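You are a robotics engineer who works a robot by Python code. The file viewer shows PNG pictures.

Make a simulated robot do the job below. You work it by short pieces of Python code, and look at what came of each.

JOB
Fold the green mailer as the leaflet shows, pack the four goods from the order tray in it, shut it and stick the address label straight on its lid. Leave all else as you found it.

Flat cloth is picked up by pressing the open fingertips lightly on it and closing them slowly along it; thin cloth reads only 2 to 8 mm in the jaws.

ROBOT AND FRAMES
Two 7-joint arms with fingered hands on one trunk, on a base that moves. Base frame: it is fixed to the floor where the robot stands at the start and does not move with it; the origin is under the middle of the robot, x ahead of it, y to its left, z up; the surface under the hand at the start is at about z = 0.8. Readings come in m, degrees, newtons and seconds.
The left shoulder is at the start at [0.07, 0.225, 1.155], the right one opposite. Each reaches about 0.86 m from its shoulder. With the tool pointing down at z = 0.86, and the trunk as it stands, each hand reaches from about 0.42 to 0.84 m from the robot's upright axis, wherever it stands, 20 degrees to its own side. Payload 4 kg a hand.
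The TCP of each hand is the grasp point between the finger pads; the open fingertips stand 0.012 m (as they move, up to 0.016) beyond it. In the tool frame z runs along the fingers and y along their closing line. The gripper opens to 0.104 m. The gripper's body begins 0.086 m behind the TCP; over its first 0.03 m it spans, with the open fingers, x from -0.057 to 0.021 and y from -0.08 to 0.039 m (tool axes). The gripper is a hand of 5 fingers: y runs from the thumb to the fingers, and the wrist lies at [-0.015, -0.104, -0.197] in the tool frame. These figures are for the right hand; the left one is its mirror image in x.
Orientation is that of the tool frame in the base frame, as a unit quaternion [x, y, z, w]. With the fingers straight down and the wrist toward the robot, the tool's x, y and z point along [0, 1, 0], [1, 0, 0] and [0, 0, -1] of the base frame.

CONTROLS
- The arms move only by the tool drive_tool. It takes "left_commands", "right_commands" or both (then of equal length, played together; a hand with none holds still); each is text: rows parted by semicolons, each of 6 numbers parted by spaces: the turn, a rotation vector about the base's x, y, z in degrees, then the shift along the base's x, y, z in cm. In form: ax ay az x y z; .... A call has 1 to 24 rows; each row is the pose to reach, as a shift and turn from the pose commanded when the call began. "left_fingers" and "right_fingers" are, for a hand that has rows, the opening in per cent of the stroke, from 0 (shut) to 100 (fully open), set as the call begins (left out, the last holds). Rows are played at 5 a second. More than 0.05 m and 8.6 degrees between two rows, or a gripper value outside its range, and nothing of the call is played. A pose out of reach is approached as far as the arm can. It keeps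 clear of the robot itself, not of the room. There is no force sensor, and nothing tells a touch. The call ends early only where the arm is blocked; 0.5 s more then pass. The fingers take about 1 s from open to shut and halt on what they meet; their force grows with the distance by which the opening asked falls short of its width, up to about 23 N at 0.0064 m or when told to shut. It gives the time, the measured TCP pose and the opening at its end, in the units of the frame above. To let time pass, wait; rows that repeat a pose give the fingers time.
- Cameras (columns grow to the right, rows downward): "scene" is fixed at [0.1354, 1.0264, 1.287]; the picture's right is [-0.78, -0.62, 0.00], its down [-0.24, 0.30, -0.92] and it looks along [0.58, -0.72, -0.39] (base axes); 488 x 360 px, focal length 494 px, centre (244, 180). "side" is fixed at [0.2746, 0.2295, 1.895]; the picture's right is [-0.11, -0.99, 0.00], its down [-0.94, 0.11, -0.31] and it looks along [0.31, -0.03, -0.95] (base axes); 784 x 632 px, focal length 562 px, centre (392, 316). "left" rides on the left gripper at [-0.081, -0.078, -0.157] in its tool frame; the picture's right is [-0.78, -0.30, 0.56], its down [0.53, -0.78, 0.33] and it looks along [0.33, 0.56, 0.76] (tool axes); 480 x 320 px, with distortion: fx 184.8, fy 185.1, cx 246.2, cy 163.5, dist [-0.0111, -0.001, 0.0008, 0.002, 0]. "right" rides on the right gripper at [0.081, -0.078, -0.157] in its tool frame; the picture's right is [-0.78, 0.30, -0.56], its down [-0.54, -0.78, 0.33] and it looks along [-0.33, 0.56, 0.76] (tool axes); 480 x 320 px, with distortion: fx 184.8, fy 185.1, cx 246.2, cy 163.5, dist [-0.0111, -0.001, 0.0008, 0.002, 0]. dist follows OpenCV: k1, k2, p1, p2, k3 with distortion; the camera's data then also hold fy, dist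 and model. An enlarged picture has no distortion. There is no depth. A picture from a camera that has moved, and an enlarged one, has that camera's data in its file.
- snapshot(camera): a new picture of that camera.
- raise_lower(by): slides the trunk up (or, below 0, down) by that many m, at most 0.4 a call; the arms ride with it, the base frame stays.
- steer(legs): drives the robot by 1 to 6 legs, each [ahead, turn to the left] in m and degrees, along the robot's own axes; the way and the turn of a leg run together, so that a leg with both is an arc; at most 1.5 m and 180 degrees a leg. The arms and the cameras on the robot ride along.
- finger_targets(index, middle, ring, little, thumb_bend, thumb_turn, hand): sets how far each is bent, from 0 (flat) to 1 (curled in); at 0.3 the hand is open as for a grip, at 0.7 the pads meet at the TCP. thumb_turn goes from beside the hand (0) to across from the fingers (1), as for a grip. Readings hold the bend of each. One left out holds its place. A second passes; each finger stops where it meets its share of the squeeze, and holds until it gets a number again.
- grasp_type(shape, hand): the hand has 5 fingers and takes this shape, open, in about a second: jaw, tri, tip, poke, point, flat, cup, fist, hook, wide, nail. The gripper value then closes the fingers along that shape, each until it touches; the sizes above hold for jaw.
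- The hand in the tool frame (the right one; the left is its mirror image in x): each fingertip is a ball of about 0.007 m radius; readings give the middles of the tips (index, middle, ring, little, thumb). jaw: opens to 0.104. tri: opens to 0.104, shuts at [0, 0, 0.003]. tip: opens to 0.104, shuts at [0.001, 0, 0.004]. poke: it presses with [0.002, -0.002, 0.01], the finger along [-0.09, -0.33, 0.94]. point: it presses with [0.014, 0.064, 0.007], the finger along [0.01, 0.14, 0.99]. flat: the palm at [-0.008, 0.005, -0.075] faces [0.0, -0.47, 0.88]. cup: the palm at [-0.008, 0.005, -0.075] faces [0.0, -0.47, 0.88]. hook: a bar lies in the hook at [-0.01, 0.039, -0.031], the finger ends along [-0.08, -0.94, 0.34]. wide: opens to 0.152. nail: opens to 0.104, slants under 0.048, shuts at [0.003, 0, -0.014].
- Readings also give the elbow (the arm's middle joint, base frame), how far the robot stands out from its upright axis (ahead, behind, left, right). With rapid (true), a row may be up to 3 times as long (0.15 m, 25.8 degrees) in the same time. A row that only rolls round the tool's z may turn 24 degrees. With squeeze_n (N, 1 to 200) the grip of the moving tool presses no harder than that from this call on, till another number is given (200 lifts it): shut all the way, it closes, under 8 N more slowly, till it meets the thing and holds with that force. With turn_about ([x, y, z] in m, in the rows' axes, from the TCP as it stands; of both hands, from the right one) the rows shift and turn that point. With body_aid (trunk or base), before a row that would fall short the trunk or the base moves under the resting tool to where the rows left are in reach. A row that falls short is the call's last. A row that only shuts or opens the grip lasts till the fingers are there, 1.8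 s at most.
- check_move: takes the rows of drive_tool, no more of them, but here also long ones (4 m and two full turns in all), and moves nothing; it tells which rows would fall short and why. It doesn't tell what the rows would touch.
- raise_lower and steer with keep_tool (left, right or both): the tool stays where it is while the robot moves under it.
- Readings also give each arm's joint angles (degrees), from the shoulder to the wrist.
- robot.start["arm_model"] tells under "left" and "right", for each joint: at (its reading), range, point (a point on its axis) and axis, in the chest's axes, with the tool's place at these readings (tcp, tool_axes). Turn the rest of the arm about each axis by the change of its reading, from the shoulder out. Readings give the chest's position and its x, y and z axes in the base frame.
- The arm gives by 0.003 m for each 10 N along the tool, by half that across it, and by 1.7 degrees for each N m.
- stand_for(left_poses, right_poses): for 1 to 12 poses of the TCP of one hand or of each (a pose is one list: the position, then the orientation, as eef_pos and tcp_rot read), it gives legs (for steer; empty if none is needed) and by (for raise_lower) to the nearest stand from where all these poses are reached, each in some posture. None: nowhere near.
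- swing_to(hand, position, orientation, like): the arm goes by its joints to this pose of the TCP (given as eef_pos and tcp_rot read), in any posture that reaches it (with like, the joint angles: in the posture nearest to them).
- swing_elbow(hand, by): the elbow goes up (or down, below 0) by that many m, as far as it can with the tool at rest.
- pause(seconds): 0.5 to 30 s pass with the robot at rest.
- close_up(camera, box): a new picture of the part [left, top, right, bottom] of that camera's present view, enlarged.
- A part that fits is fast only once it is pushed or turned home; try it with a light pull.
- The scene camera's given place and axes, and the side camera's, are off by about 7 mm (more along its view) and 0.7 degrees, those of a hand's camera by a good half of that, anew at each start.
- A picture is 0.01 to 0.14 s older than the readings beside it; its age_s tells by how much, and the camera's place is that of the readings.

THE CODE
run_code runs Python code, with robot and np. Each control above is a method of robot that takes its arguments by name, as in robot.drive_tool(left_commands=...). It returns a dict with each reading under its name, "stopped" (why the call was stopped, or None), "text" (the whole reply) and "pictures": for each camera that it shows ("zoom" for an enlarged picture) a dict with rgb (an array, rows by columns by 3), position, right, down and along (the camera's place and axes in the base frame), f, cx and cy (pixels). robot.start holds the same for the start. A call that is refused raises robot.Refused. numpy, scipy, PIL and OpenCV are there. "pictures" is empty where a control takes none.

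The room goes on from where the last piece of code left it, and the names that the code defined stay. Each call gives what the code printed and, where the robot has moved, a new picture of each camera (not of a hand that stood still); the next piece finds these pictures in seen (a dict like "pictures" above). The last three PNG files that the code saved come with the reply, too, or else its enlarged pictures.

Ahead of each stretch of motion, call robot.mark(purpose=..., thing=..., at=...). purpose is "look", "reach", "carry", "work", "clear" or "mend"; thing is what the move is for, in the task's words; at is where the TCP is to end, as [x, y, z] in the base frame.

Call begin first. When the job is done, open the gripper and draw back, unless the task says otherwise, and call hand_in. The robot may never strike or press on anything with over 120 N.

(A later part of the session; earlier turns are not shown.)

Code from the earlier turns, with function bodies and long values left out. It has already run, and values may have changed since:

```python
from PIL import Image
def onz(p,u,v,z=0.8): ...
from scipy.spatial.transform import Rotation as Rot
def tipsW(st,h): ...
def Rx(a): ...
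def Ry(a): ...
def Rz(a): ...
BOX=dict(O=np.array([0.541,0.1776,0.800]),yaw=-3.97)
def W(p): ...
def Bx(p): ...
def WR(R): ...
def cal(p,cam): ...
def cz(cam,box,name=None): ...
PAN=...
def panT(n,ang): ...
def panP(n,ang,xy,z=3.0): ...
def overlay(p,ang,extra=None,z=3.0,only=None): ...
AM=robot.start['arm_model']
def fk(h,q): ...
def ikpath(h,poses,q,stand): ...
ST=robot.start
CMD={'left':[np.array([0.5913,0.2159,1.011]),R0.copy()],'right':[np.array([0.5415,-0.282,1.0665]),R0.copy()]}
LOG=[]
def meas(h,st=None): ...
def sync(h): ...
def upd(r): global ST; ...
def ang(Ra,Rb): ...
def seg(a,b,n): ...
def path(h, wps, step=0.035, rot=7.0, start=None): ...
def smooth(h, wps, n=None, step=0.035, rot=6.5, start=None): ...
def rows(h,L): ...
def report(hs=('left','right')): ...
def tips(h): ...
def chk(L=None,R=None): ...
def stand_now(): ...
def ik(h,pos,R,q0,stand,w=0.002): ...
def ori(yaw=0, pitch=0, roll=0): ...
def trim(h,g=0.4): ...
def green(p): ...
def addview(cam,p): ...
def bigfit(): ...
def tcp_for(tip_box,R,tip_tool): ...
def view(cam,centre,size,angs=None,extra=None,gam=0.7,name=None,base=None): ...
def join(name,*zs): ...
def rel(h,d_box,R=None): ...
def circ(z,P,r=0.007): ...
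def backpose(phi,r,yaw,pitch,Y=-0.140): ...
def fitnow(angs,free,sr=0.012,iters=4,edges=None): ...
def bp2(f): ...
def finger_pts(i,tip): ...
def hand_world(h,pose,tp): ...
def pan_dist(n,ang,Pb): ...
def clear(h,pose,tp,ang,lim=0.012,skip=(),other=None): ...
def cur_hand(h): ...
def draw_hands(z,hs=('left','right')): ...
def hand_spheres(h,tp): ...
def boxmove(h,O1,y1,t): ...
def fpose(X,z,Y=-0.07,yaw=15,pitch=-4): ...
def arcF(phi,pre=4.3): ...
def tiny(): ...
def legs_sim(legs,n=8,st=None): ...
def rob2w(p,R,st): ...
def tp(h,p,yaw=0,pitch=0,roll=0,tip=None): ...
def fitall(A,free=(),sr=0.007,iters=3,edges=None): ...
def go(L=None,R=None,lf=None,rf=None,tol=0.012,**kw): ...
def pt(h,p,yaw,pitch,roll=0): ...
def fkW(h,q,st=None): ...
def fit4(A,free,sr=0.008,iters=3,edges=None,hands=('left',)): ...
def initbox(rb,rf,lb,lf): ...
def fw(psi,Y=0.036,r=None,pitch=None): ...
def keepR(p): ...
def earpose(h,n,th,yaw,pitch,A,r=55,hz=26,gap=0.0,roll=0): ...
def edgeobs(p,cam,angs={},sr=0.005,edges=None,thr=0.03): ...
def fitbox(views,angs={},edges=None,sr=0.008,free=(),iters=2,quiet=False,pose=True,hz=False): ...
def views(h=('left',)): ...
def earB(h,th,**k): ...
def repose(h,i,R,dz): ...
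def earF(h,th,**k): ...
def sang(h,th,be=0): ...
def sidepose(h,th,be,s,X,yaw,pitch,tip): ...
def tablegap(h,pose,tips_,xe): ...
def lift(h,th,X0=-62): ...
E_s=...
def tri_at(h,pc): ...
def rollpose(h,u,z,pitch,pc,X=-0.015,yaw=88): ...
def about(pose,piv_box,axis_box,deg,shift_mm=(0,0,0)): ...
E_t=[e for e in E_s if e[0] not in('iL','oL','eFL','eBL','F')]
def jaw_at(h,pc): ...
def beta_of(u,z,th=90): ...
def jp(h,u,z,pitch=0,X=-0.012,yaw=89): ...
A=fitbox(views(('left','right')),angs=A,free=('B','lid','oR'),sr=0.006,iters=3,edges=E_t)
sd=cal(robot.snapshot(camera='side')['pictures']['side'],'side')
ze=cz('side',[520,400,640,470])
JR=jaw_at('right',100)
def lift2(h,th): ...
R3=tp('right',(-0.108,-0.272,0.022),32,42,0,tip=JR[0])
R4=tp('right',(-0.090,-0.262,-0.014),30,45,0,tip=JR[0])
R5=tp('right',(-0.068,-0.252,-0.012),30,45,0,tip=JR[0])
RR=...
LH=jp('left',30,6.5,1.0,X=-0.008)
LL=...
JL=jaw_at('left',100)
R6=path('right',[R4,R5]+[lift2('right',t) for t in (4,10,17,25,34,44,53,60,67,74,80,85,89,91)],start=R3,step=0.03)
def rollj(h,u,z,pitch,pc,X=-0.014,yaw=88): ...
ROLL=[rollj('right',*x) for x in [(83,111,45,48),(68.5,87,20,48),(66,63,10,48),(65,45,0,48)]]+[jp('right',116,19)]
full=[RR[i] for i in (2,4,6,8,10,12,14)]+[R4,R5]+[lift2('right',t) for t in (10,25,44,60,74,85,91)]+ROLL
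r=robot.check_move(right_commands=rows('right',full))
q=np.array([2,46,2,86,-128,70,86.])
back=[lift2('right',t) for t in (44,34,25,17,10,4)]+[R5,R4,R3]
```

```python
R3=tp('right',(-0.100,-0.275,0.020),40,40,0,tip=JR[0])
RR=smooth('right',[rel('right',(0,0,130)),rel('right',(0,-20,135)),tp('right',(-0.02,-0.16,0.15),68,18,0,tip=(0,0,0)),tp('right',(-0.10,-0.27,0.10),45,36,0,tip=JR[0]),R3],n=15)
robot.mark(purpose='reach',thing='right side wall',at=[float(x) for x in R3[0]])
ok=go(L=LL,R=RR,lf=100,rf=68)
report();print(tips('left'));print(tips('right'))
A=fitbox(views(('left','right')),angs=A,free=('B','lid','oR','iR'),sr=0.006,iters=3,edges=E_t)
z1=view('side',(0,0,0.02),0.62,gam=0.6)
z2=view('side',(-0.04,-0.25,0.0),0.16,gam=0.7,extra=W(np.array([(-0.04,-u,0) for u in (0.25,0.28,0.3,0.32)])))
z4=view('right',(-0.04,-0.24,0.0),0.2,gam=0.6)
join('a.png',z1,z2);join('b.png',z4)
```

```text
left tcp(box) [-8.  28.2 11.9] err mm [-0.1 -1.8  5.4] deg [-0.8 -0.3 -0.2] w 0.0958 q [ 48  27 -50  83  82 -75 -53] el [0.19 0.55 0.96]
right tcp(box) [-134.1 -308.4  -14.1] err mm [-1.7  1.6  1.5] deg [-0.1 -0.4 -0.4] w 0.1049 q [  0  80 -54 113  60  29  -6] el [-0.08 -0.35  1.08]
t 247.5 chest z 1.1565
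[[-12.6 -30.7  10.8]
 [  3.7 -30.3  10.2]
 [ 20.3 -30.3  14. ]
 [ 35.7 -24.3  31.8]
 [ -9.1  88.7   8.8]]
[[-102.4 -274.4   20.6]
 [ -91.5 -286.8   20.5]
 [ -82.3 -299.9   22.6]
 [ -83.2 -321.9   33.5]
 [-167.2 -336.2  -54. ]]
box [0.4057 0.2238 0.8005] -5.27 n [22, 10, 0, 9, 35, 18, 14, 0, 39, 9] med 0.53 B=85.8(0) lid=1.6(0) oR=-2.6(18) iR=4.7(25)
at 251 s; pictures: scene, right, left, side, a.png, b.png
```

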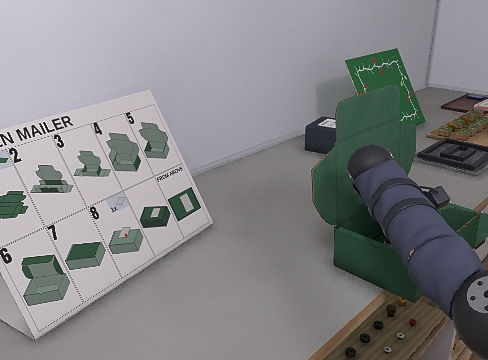

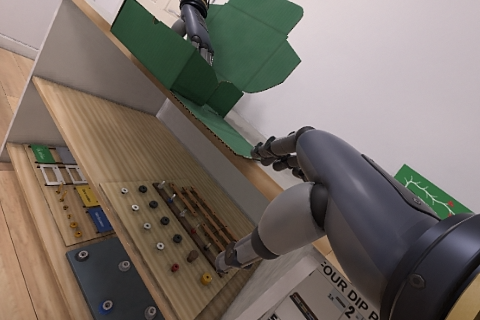

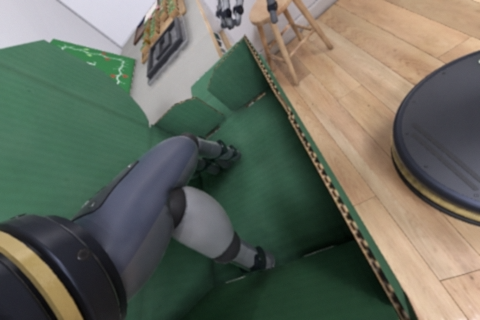

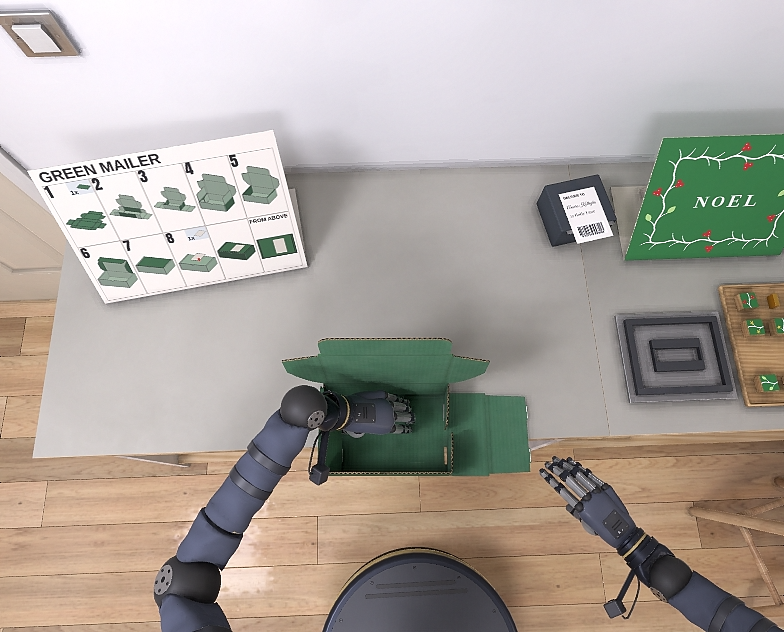

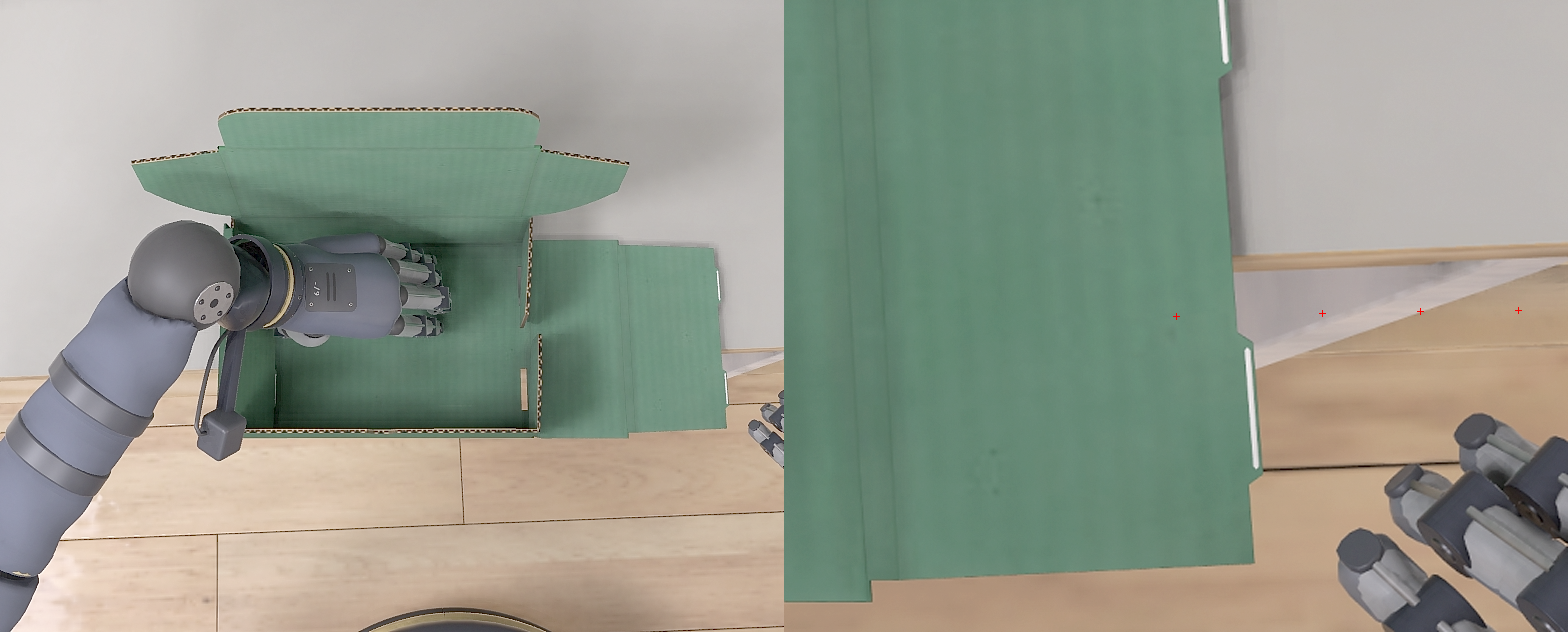

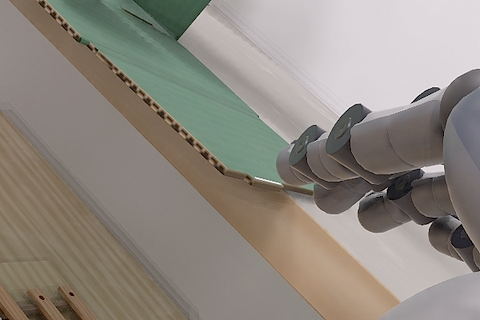

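```python
Pw=np.array([onz(z1,*q,0.8035) for q in [(714,247),(727,428),(629,437),(618,240)]])[:,:2]
Pm=np.array([(70.7,-269.3),(-70.7,-269.3),(-77.8,-191.5),(77.8,-191.5)])/1e3
def rigid(Pm,Pw):
    a=Pm-Pm.mean(0);b=Pw-Pw.mean(0);th=np.arctan2((a[:,0]*b[:,1]-a[:,1]*b[:,0]).sum(),(a*b).sum())
    R=Rz(np.degrees(th))[:2,:2];t=Pw.mean(0)-R@Pm.mean(0);return np.degrees(th),t,np.abs(Pm@R.T+t-Pw).max()
y,t,e=rigid(Pm,Pw);print(y,t,e);BOX['yaw']=y;BOX['O']=np.r_[t,0.8005]
A.update({'oR':0,'iR':0,'sR':0,'B':85,'lid':0,'eFR':91,'eBR':96});A.update(sang('left',87,160))
A=fitbox(views(('left','right')),angs=A,free=('B','lid','oR','F','eFR','eBR'),sr=0.006,iters=3,edges=E_t+[e for e in E_s if e[0]=='F'])
print(tips('left'));print(tips('right'))
z1=view('side',(0,0,0.02),0.5,gam=0.6,angs=A)
z2=view('side',(-0.02,0.10,0.02),0.2,gam=0.5)
z3=view('left',(-0.02,0.10,0.01),0.22,gam=0.45)
z5=view('scene',(0.03,0.115,0.05),0.16,gam=0.55)
join('a.png',z1,z2);join('b.png',z3,z5)
print('table edge',(Bx(onz(sd,560,438,0.8005))*1e3).round(),(Bx(onz(sd,250,449,0.8005))*1e3).round())
```

```text
-6.082674734615388 [0.3926 0.232 ] 0.0006699966763374365
box [0.3925 0.2329 0.8005] -6.23 n [39, 51, 13, 69, 46, 17, 38, 11, 78, 6] med 0.28 B=84.6(0) lid=-0.6(0) oR=0.8(45) F=93.3(72) eFR=87.0(15) eBR=94.8(31) 
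[[  7.6 -42.2  10.8]
 [ 23.8 -41.1  10.2]
 [ 40.4 -40.4  14. ]
 [ 55.5 -33.8  31.8]
 [  6.   77.2   8.8]]
[[ -71.8 -289.5   20.6]
 [ -60.3 -301.5   20.5]
 [ -50.6 -314.1   22.6]
 [ -50.6 -336.1   33.5]
 [-133.9 -354.   -54. ]]
table edge [  -8. -332.    0.] [-28. 260.   0.]
at 257 s; pictures: a.png, b.png
```

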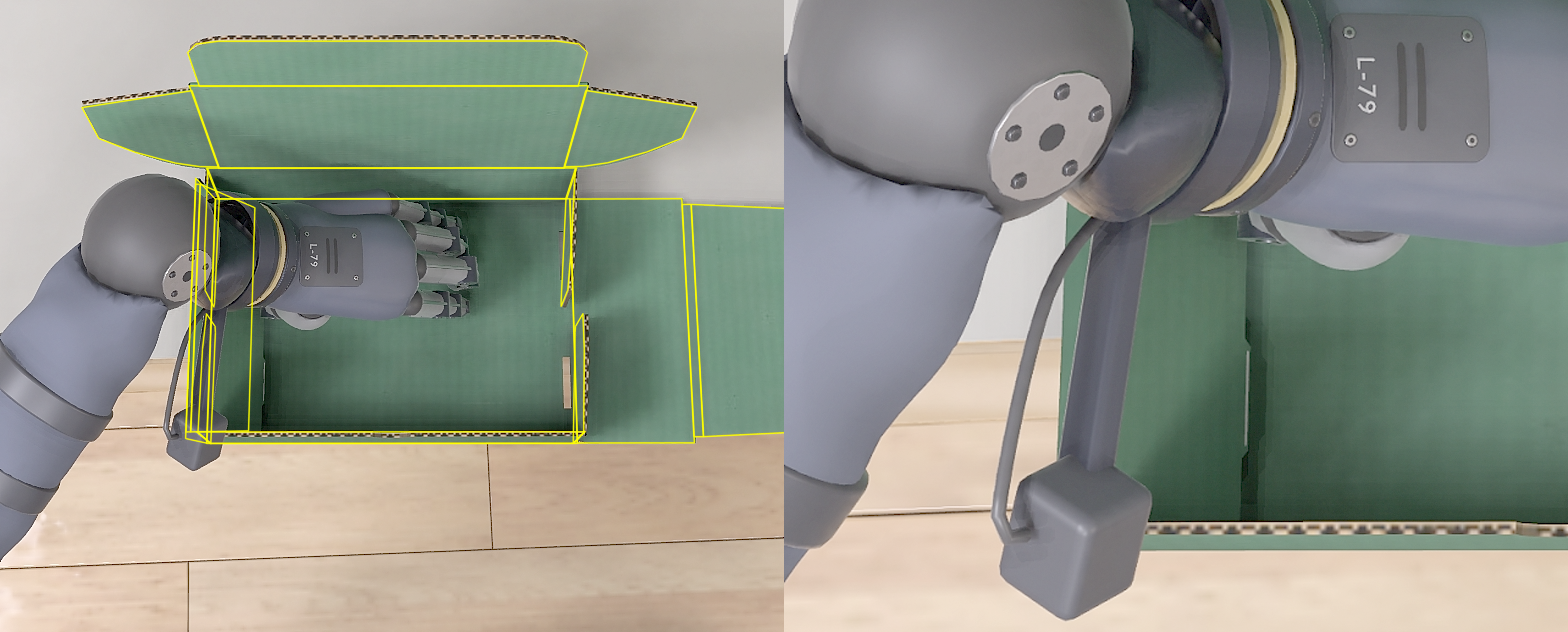

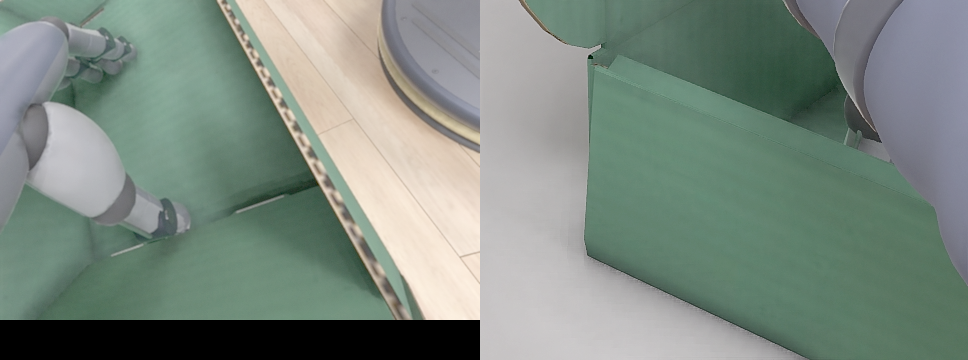

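```python
A=fitbox(views(('left','right')),angs=A,free=('B','lid','oR','F'),sr=0.004,iters=2,edges=E_t+[e for e in E_s if e[0]=='F'])
def lift3(h,th):
    return sidepose(h,th,0,np.interp(th,[0,20,35,60,90],[60,62,62,58,50]),np.interp(th,[0,25,45,85],[-50,-48,-44,-12]),np.interp(th,[0,10,44,80],[45,46,64,86]),np.interp(th,[0,60,90],[45,46,48]),JR[0])
R4=tp('right',(-0.066,-0.285,-0.004),44,43,0,tip=JR[0]);R5=tp('right',(-0.058,-0.272,-0.016),45,45,0,tip=JR[0]);R5b=tp('right',(-0.051,-0.258,-0.013),45,45,0,tip=JR[0])
R6=path('right',[R4,R5,R5b]+[lift3('right',t) for t in (3,10,17,25,34,44,53,60,67,74,80,85,89,91)],step=0.032)
print(len(R6))
for P in R6[:8]: print((Bx(P[0]+P[1]@JR[0])*1e3).round(0),(Bx(P[0]+P[1]@JR[4])*1e3).round(0),tablegap('right',P,JR,-0.012),clear('right',P,JR,A,lim=0.004))
Lh=rel('left',(0,0,-1));Lh=(Lh[0],CMD['left'][1])
r=robot.check_move(right_commands=rows('right',R6));print(r['text'][:300])
if 'every row' in r['text']:
    robot.mark(purpose='work',thing='right side wall',at=[float(x) for x in R6[-1][0]])
    ok=go(L=[Lh],R=R6,lf=80)
    report();print(tips('left'));print(tips('right'))
    A.update({'oR':85,'sR':8,'iR':8,'eFR':90})
    A=fitbox(views(('left','right')),angs=A,free=('oR','iR','B','F'),sr=0.006,iters=3,edges=[e for e in E_s if e[0] not in('iL','oL','eFL','eBL','eFR','eBR')])
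    z1=view('side',(0,-0.03,0.04),0.5,gam=0.6,angs=A)
    z3=view('left',(-0.02,-0.11,0.06),0.35,gam=0.5);z4=view('right',(-0.02,-0.11,0.06),0.35,gam=0.5)
    join('a.png',z1);join('b.png',z3,z4)
```

```text
box [0.3925 0.2328 0.8005] -6.22 n [39, 51, 13, 69, 46, 17, 38, 11, 78, 6] med 0.32 B=84.6(0) lid=-0.6(0) oR=0.8(45) F=93.2(73) 
17
[ -66. -285.   -4.] [-125. -350.  -84.] t2:25 
[ -58. -272.  -16.] [-114. -336.  -99.] t2:16 
[ -51. -258.  -13.] [-107. -322.  -96.] t2:9 iR/f0:0 iR/f1:1 iR/t1:1 iR/t0:2
[ -50. -258.    1.] [-105. -323.  -83.] t2:8 iR/t0:-7 iR/f0:-7 iR/t1:-4 iR/f1:2
[ -49. -258.   18.] [-104. -323.  -66.] t2:18 
[ -49. -256.   35.] [ -99. -324.  -49.] t2:33 
[ -48. -250.   54.] [ -93. -322.  -30.] t2:51 
[ -46. -241.   74.] [ -85. -316.  -10.] t4:66 
every row is in reach
right fingertips at the last pose, as now bent (base frame): [[0.366, 0.109, 0.933], [0.383, 0.107, 0.932], [0.398, 0.102, 0.935], [0.411, 0.083, 0.943], [0.358, 0.03, 0.846]]
left tcp(box) [ 9.  14.  14.3] err mm [-1.2 -4.6  8.8] deg [ 0.8 -0.4 -0.3] w 0.08 q [ 50  27 -52  83  81 -75 -51] el [0.19 0.55 0.97]
right tcp(box) [  -9.4 -168.3   91.4] err mm [-0.6 -1.2  0.1] deg [-0.  -0.2  0.1] w 0.1039 q [ 55  54 -78  88 -12  48  72] el [ 0.08 -0.29  1.04]
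t 265.8 chest z 1.1555
[[  5.5 -34.5  10.9]
 [ 22.3 -33.6  11.4]
 [ 38.9 -33.1  15.4]
 [ 54.7 -32.7  30.4]
 [  7.9  57.1   9.9]]
[[ -13.3 -127.6  131.3]
 [   4.3 -126.8  132. ]
 [  19.7 -130.2  133.8]
 [  34.8 -148.6  144. ]
 [ -11.6 -205.7   46. ]]
box [0.3921 0.2329 0.8005] -6.12 n [39, 42, 12, 42, 45, 12, 12, 11, 52, 20] med 0.34 oR=85.3(24) iR=7.2(42) B=84.5(0) F=92.9(80)
at 266 s; pictures: scene, right, left, side, a.png, b.png
```

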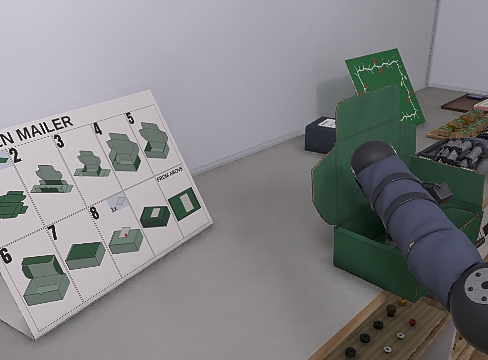

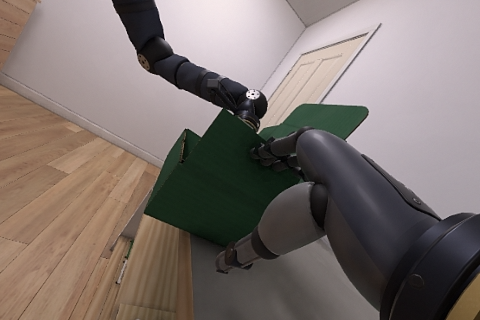

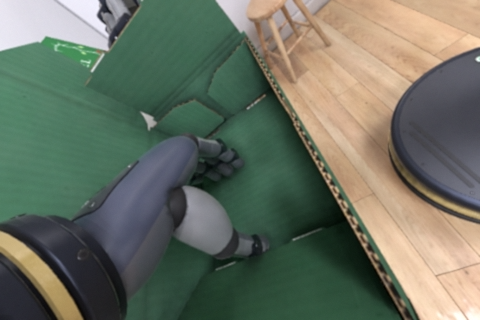

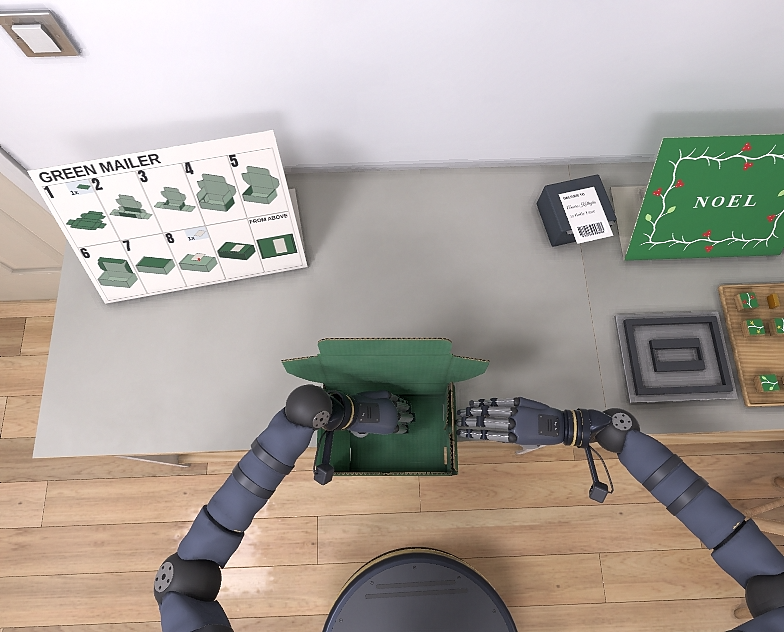

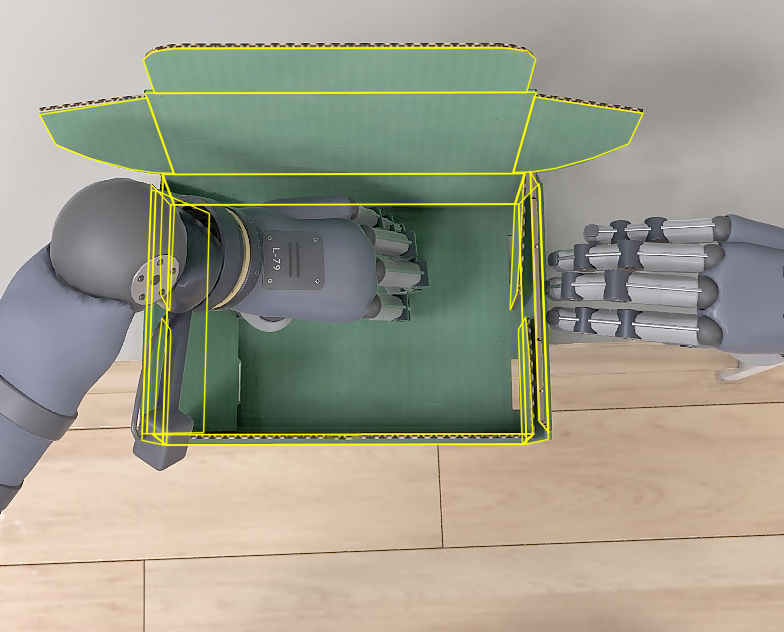

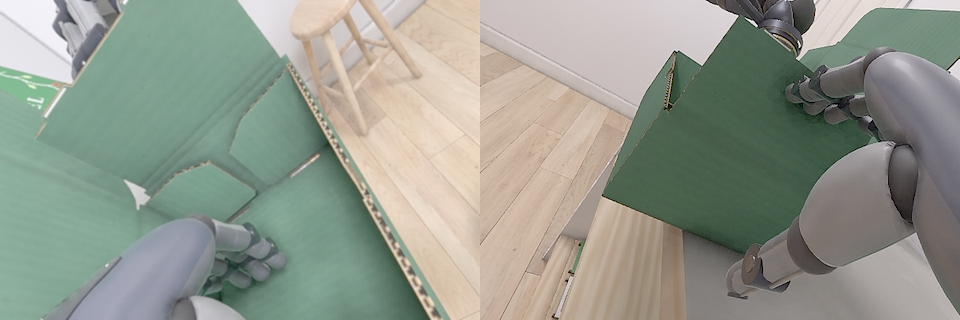

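```python
PAN['sR']=('oR',(0,-191.5),(-1,0,0),[(-74,-191.5),(74,-191.5),(74,-194.5),(-74,-194.5)])
PAN['iR']=('sR',(0,-194.5),(-1,0,0),[(-74,-194.5),(74,-194.5),(70.7,-269.5),(-70.7,-269.5)])
for be in (95,105,112,120,128,135,150):
    AA=dict(A);AA.update(sang('right',90,be));AA.update(sang('left',87,140))
    print(be,clear('left',meas('left'),ST['left_fingertips'],AA,lim=0.012,skip=('floor','iL')))
RP=[(83,111,45),(74.5,99,32),(69,87,20),(67,75,15),(66,63,10),(65.5,52,4),(65,43,0),(66,34,0)]
oth=cur_hand('left');t=jaw_at('right',48)
for u,z,pi in RP:
    be,s=beta_of(u,z);AA=dict(A);AA.update(sang('right',90,be));P=rollj('right',u,z,pi,48,X=-0.003)
    print((u,z,pi),'be',be,'s %.0f'%s,'thumb',(Bx(P[0]+P[1]@t[4])*1e3).round(0),clear('right',P,t,AA,lim=0.008,skip=('eFR','eBR'),other=oth))
L=path('right',[(*rollj('right',*RP[0],48,X=-0.003),0.016)]+[rollj('right',*x,48,X=-0.003) for x in RP[1:]],step=0.02)
chk(R=L+[jp('right',108,30,X=0.0),jp('right',116,24,X=0.0),jp('right',116,14,X=0.0)])
tiny()
```

```text
95 iR/f1:5 iR/f2:9 iR/f0:11
105 iR/f1:0 iR/f2:5 iR/f0:8
112 iR/f1:-3 iR/f2:5 iR/f0:6
120 iR/f1:2 iR/f2:7 iR/f0:8 iR/t1:10 iR/t2:11
128 iR/f1:7 iR/t1:8 iR/f2:12 iR/t2:12
135 iR/f1:12 iR/t1:12
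150 
(83, 111, 45) be 59.0 s 44 thumb [  -7. -130.   66.] iR/t1:0 iR/t0:0 oR/t4:2 iR/t2:4
(74.5, 99, 32) be 77.0 s 44 thumb [  -7. -130.   66.] iR/t1:-0 iR/t0:0 oR/t4:2 iR/t2:4 HAND:f1/t1:42
(69, 87, 20) be 92.5 s 46 thumb [  -8. -130.   66.] iR/t1:-0 iR/t0:0 oR/t4:3 iR/t2:4 HAND:f1/t1:32
(67, 75, 15) be 106.5 s 47 thumb [  -8. -130.   59.] iR/t1:-0 iR/t0:1 oR/t4:2 iR/t2:4 HAND:f1/t2:24
(66, 63, 10) be 119.0 s 50 thumb [  -8. -130.   53.] iR/t1:0 iR/t0:1 oR/t4:2 iR/t2:3 HAND:f1/t2:16
(65.5, 52, 4) be 128.5 s 55 thumb [  -8. -130.   49.] iR/t1:-0 iR/t0:1 oR/t4:3 iR/t2:3 HAND:f1/t2:10
(65, 43, 0) be 135.0 s 60 thumb [  -8. -130.   44.] iR/t1:0 iR/t0:1 oR/t4:2 iR/t2:3 HAND:f1/f2:4
(66, 34, 0) be 141.0 s 65 thumb [  -8. -131.   35.] iR/t1:-0 iR/t0:1 iR/t2:3 oR/t4:3 HAND:f1/f2:3
every row is in reach
right fingertips at the last pose, as now bent (base frame): [[0.38, 0.175, 0.811], [0.397, 0.175, 0.81], [0.413, 0.173, 0.813], [0.428, 0.166, 0.832], [0.372, 0.059, 0.812]]
at 266 s; pictures: scene, side
```

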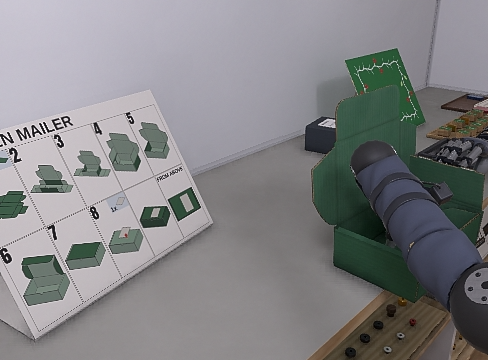

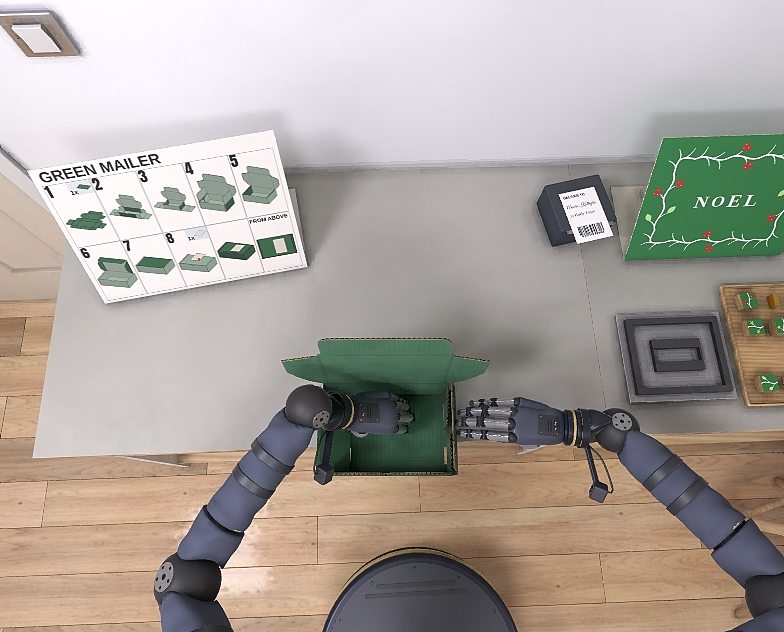

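```python
for pc in (60,52):
    t=jaw_at('left',pc)
    print(pc,[clear('left',meas('left'),t,{**A,**sang('right',90,be)},lim=0.02,skip=('floor','iL','oL','sL','eFL','eBL','B')).split(' ')[0] for be in (105,112,120)])
robot.mark(purpose='work',thing='right inner side panel',at=[float(x) for x in jp('right',116,16,X=0)[0]])
L=path('right',[(*rollj('right',*RP[0],48,X=-0.003),0.016)]+[rollj('right',*x,48,X=-0.003) for x in RP[1:3]],step=0.02)
Lh=rel('left',(0,1,1),CMD['left'][1])
ok=go(L=[Lh],R=L,lf=56,rf=33)
report();print(tips('left'));print(tips('right'))
A.update(sang('right',90,92));A.update(sang('left',87,128))
E_u=[e for e in E_s if e[0] not in('iL','oL','eFL','eBL','eFR','eBR','iR','oR')]
A=fitbox(views(('left','right')),angs=A,free=('B','F'),sr=0.005,iters=3,edges=E_u)
for be in (105,112,120): print(be,clear('left',meas('left'),ST['left_fingertips'],{**A,**sang('right',90,be)},lim=0.02,skip=('floor','iL')))
z1=view('side',(0,-0.05,0.06),0.33,gam=0.6,angs=A)
z3=view('left',(-0.02,-0.11,0.06),0.3,gam=0.5);z4=view('right',(-0.02,-0.11,0.06),0.3,gam=0.5)
join('a.png',z1);join('b.png',z3,z4)
```

```text
60 ['iR/f1:3', 'iR/f1:1', 'iR/f1:5']
52 ['iR/f1:5', 'iR/f1:3', 'iR/f1:7']
left tcp(box) [ 8.9 16.1 13.6] err mm [-1.6 -3.4  7.1] deg [ 0.4 -0.3 -0.3] w 0.0611 q [ 50  28 -52  83  82 -75 -52] el [0.19 0.56 0.97]
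right tcp(box) [ -7.9 -99.6  83.8] err mm [-1.2  0.8  4.2] deg [ 0.4 -0.3  0. ] w 0.0514 q [  87   42 -108   95  -35   31  107] el [ 0.17 -0.24  1.14]
t 267.9 chest z 1.1543
[[  4.4 -21.1   9.7]
 [ 21.9 -20.5  10. ]
 [ 37.9 -19.6  14. ]
 [ 52.5 -20.3  26. ]
 [  6.2  54.6  10. ]]
[[ -13.1  -67.4   91.4]
 [   4.3  -69.5   92.8]
 [  20.1  -69.2   95. ]
 [  35.1  -73.6  106.8]
 [  -8.4 -130.8   69.3]]
box [0.3934 0.2445 0.8005] -6.67 n [40, 28, 12, 9, 43, 12, 9, 11, 18, 7] med 0.31 B=84.6(0) F=92.9(65) 
105 iR/f1:-5 iR/f2:0 iR/f0:1 iR/f3:12 iR/t3:17 lid/palm:19
112 iR/f1:-6 iR/f2:-1 iR/f0:0 iR/f3:12 iR/t3:13 iR/t2:16 lid/palm:19
120 iR/f1:-2 iR/f0:2 iR/f2:4 iR/t2:11 iR/t1:12 iR/t0:13 iR/f3:14
at 268 s; pictures: scene, right, left, side, a.png, b.png
```

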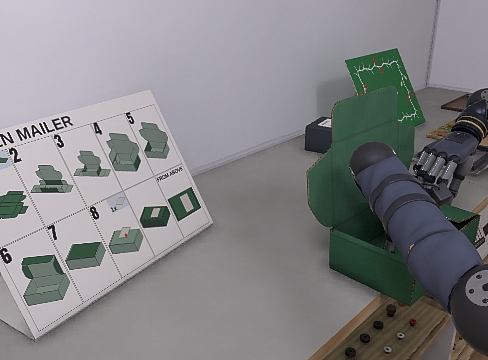

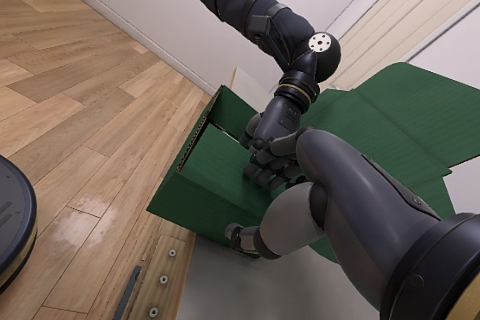

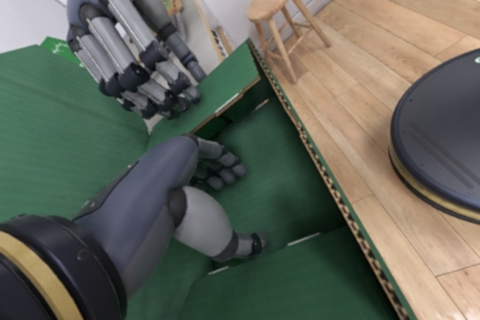

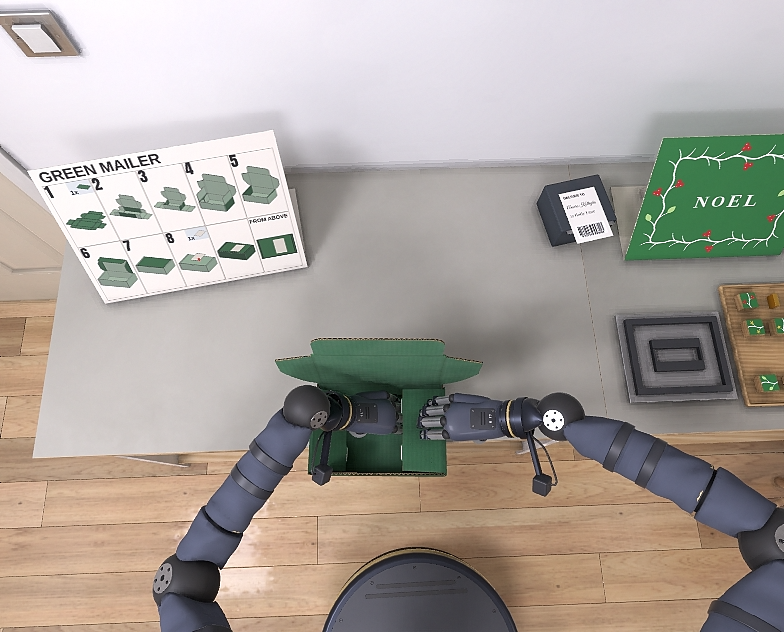

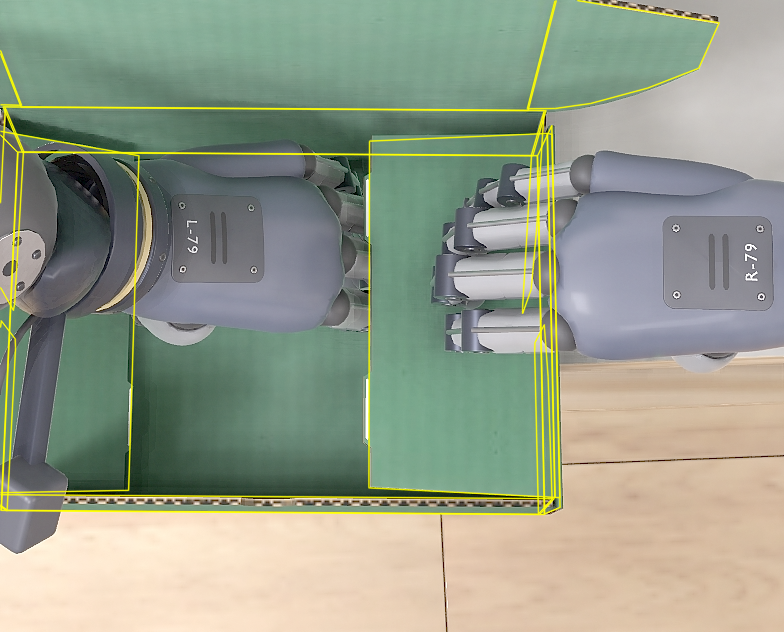

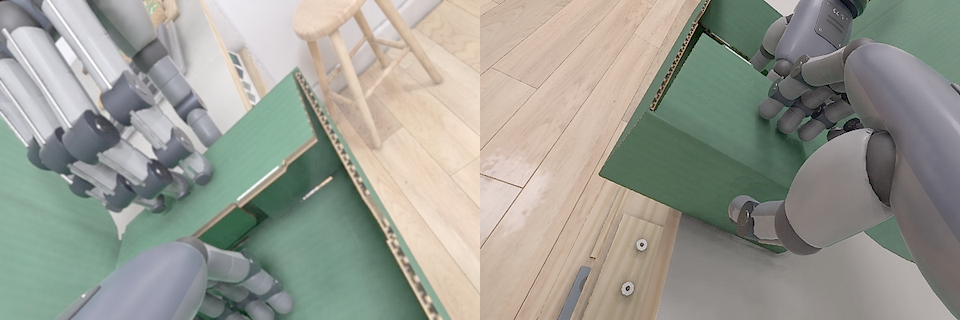

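```python
sync('left')
LW=jp('left',92,112,0,X=-0.002)
LL=[rel('left',d,CMD['left'][1]) for d in ((0,3,12),(0,9,19),(0,10,42),(0,12,70))]
LL+=path('left',[jp('left',40,108,0,X=0.003),LW],start=LL[-1],step=0.028)
RRr=[rollj('right',*x,48,X=-0.001) for x in [(76,88,20),(70,87,20),(69,86,19)]+RP[3:]]
tl=jaw_at('left',15);t=jaw_at('right',48)
for i,(a,b) in enumerate(zip(LL+[LL[-1]]*3,RRr)):
    F=Bx(b[0]+b[1]@t[1])*1e3;be,s=beta_of(-F[1],F[2]);AA={**A,**sang('right',90,be)}
    print(i,be,clear('left',a,tl if i else jaw_at('left',35),AA,lim=0.012,skip=('floor',),other=hand_world('right',b,t)))
r=robot.check_move(left_commands=rows('left',LL+[LL[-1]]*(len(RRr)-len(LL))),right_commands=rows('right',RRr+[RRr[-1]]*(len(LL)-len(RRr))));print(r['text'][:100],len(LL),len(RRr))
tiny()
```

```text
0 92.0 iR/f1:3 iL/f4:6 iL/t4:6 iR/f2:6 iR/f0:6 iR/f3:9 HAND:f1/f1:33
1 93.0 iR/f1:11 iL/f4:12 iL/t4:12 HAND:f1/f1:33
2 94.0 HAND:f1/f1:30
3 107.0 HAND:f1/f1:27
4 119.0 HAND:f1/f1:38
5 129.0 
6 135.0 
7 141.5 
every row is in reach
left fingertips at the last pose, as now bent (base frame): [[0.393, 0.304, 0. 8 8
at 268 s; pictures: scene, side
```

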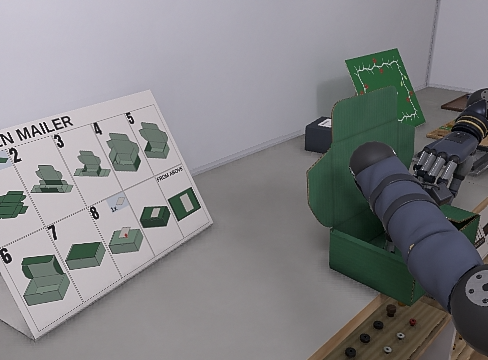

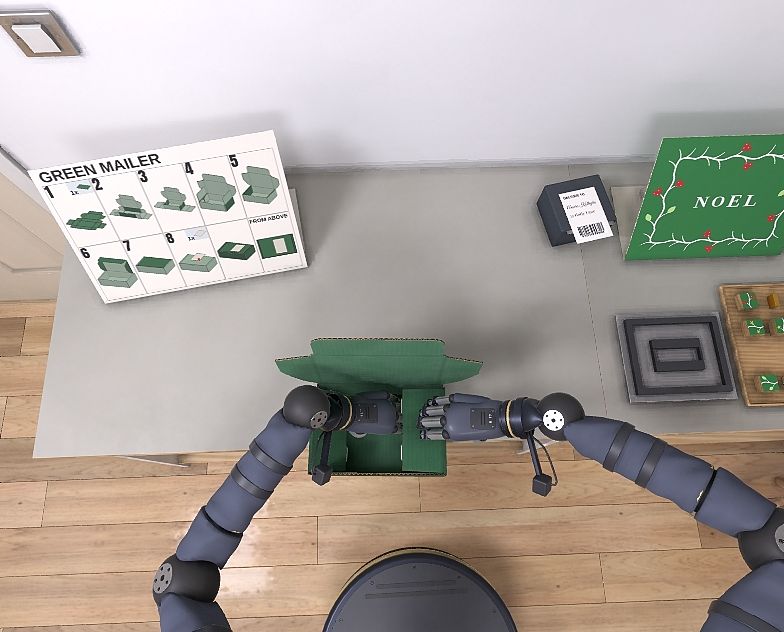

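```python
RRr[0]=rollj('right',70,87,20,48,X=-0.001)
LL2=[rel('left',(0,0,2),CMD['left'][1])]+LL
RR2=[RRr[0]]+RRr
ok=go(L=LL2,R=RR2,lf=18,tol=0.016);sync('left')
report();print(tips('right'))
A.update(sang('right',90,141))
A=fitbox(views(('left','right')),angs=A,free=('B','F'),sr=0.008,iters=3,edges=E_u)
print(tips('right'))
z1=view('side',(0,0.0,0.04),0.4,gam=0.6,angs=A)
z3=view('left',(-0.02,-0.09,0.03),0.25,gam=0.5);z4=view('right',(-0.02,-0.11,0.04),0.3,gam=0.5)
join('a.png',z1);join('b.png',z3,z4)
```

```text
left tcp(box) [ -0.6  96.4 103.3] err mm [0. 0. 0.] deg [0. 0. 0.] w 0.0591 q [ 55  38 -44  88  92 -88 -54] el [0.18 0.61 1.01]
right tcp(box) [ -4.6 -95.5  37. ] err mm [ 0.3  2.3 -0.8] deg [ 0.3 -0.   0.1] w 0.0501 q [ 101   25 -128   91  -44   26  128] el [ 0.22 -0.16  1.2 ]
t 270.9 chest z 1.1559
[[  -9.5  -64.2   32.6]
 [   8.2  -64.    33.6]
 [  23.5  -63.3   36.6]
 [  38.7  -63.3   48.9]
 [  -6.1 -129.    33.7]]
box [0.4067 0.2507 0.8005] -13.81 n [39, 28, 18, 9, 24, 9, 24, 8, 0, 0] med 0.41 B=85.7(0) F=94.0(52) 
[[ -12.9  -74.    32.6]
 [   4.6  -71.6   33.6]
 [  19.7  -69.    36.6]
 [  34.8  -67.2   48.9]
 [  -1.5 -137.9   33.7]]
at 274 s; pictures: scene, right, left, side, a.png, b.png
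```

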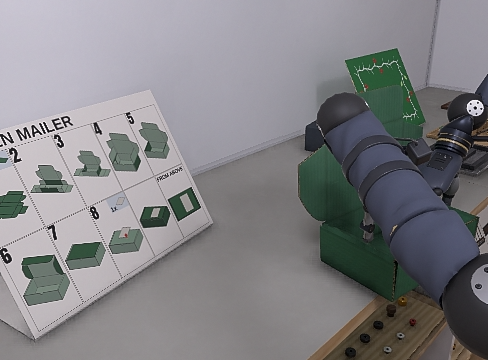

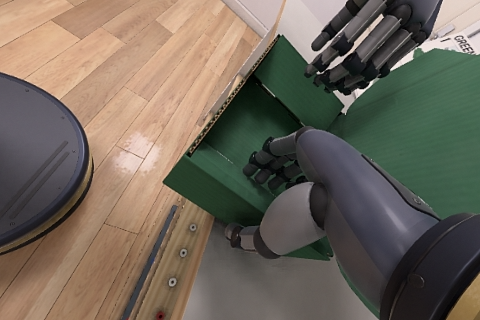

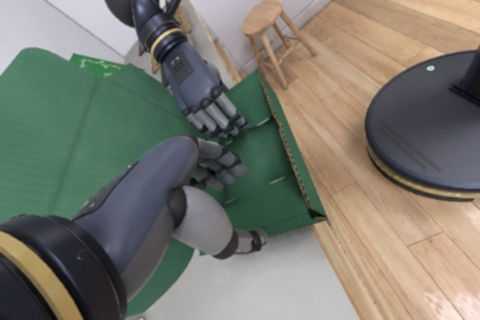

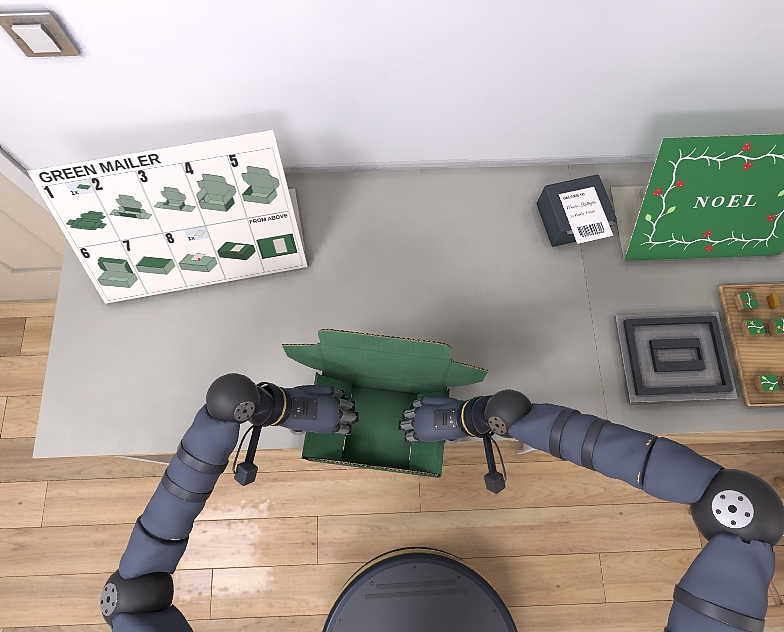

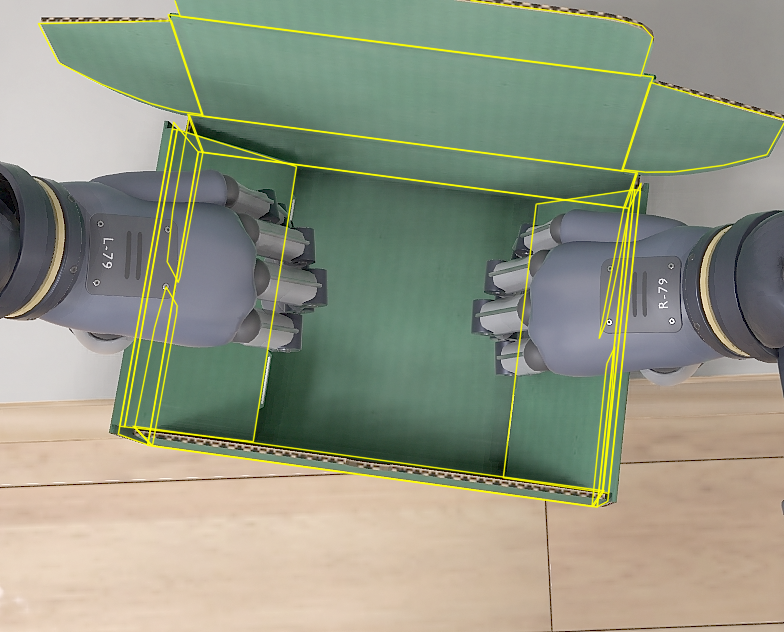

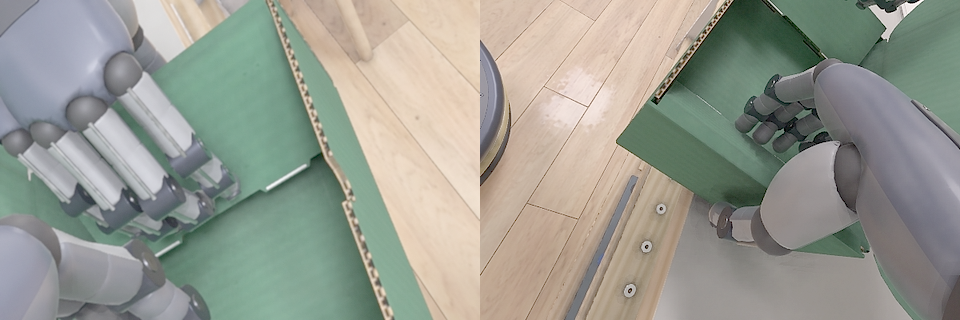

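```python
A=fitbox(views(('left','right')),angs=A,free=('B','F'),sr=0.004,iters=2,edges=E_u)
robot.mark(purpose='work',thing='right inner side panel tabs',at=[float(x) for x in jp('right',116,14,X=0)[0]])
ok=go(R=[jp('right',106,32,X=-0.003,yaw=93),jp('right',108,27,X=-0.001,yaw=90)],rf=16)
print(tips('right'),ST['right_width'])
ok=go(R=[jp('right',112,24,X=0),jp('right',116,21,X=0),jp('right',116,21,X=0)],rf=0)
report(('right',));print(ST['right_bend'],np.round(np.array(ST['right_fingertips'])*1e3))
A.update(sang('right',90,180))
A=fitbox(views(('left','right')),angs=A,free=('B','F'),sr=0.008,iters=3,edges=E_u)
print(tips('right'))
z1=view('side',(-0.045,-0.10,0.02),0.10,gam=0.5)
z3=view('left',(-0.04,-0.108,0.005),0.08,gam=0.45);z4=view('right',(-0.05,-0.11,0.06),0.14,gam=0.5)
join('a.png',z1);join('b.png',z3,z4)
```

```text
box [0.4042 0.2448 0.8005] -13.46 n [39, 29, 15, 8, 22, 8, 27, 11, 0, 0] med 0.26 B=85.8(0) F=94.3(52) 
[[  -8.6  -87.6   23.2]
 [   8.8  -87.5   23.5]
 [  24.5  -85.6   26.9]
 [  40.6  -88.8   37.5]
 [  -3.  -124.1   23.9]] 0.0289
right tcp(box) [  -0.9 -113.6   24.3] err mm [-0.3  2.5  3.3] deg [ 0.2 -0.4  0.1] w 0.0232 q [ 102   26 -133   94  -44   20  132] el [ 0.21 -0.17  1.21]
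t 279.7 chest z 1.1559
[0.61, 0.6, 0.61, 0.64, 0.62, 1.0] [[  6.  20.   4.]
 [-11.  20.   4.]
 [-27.  20.  -0.]
 [-43.  17. -12.]
 [ -0. -16.   2.]]
box [0.4053 0.2411 0.8005] -13.84 n [38, 30, 16, 11, 23, 8, 27, 11, 11, 0] med 0.26 B=86.0(0) F=93.8(69) 
[[  -7.6  -90.5   20.9]
 [   9.1  -89.9   21. ]
 [  25.5  -90.5   24.8]
 [  40.7  -94.    36.4]
 [  -2.  -126.5   22.3]]
at 283 s; pictures: scene, right, side, a.png, b.png
```

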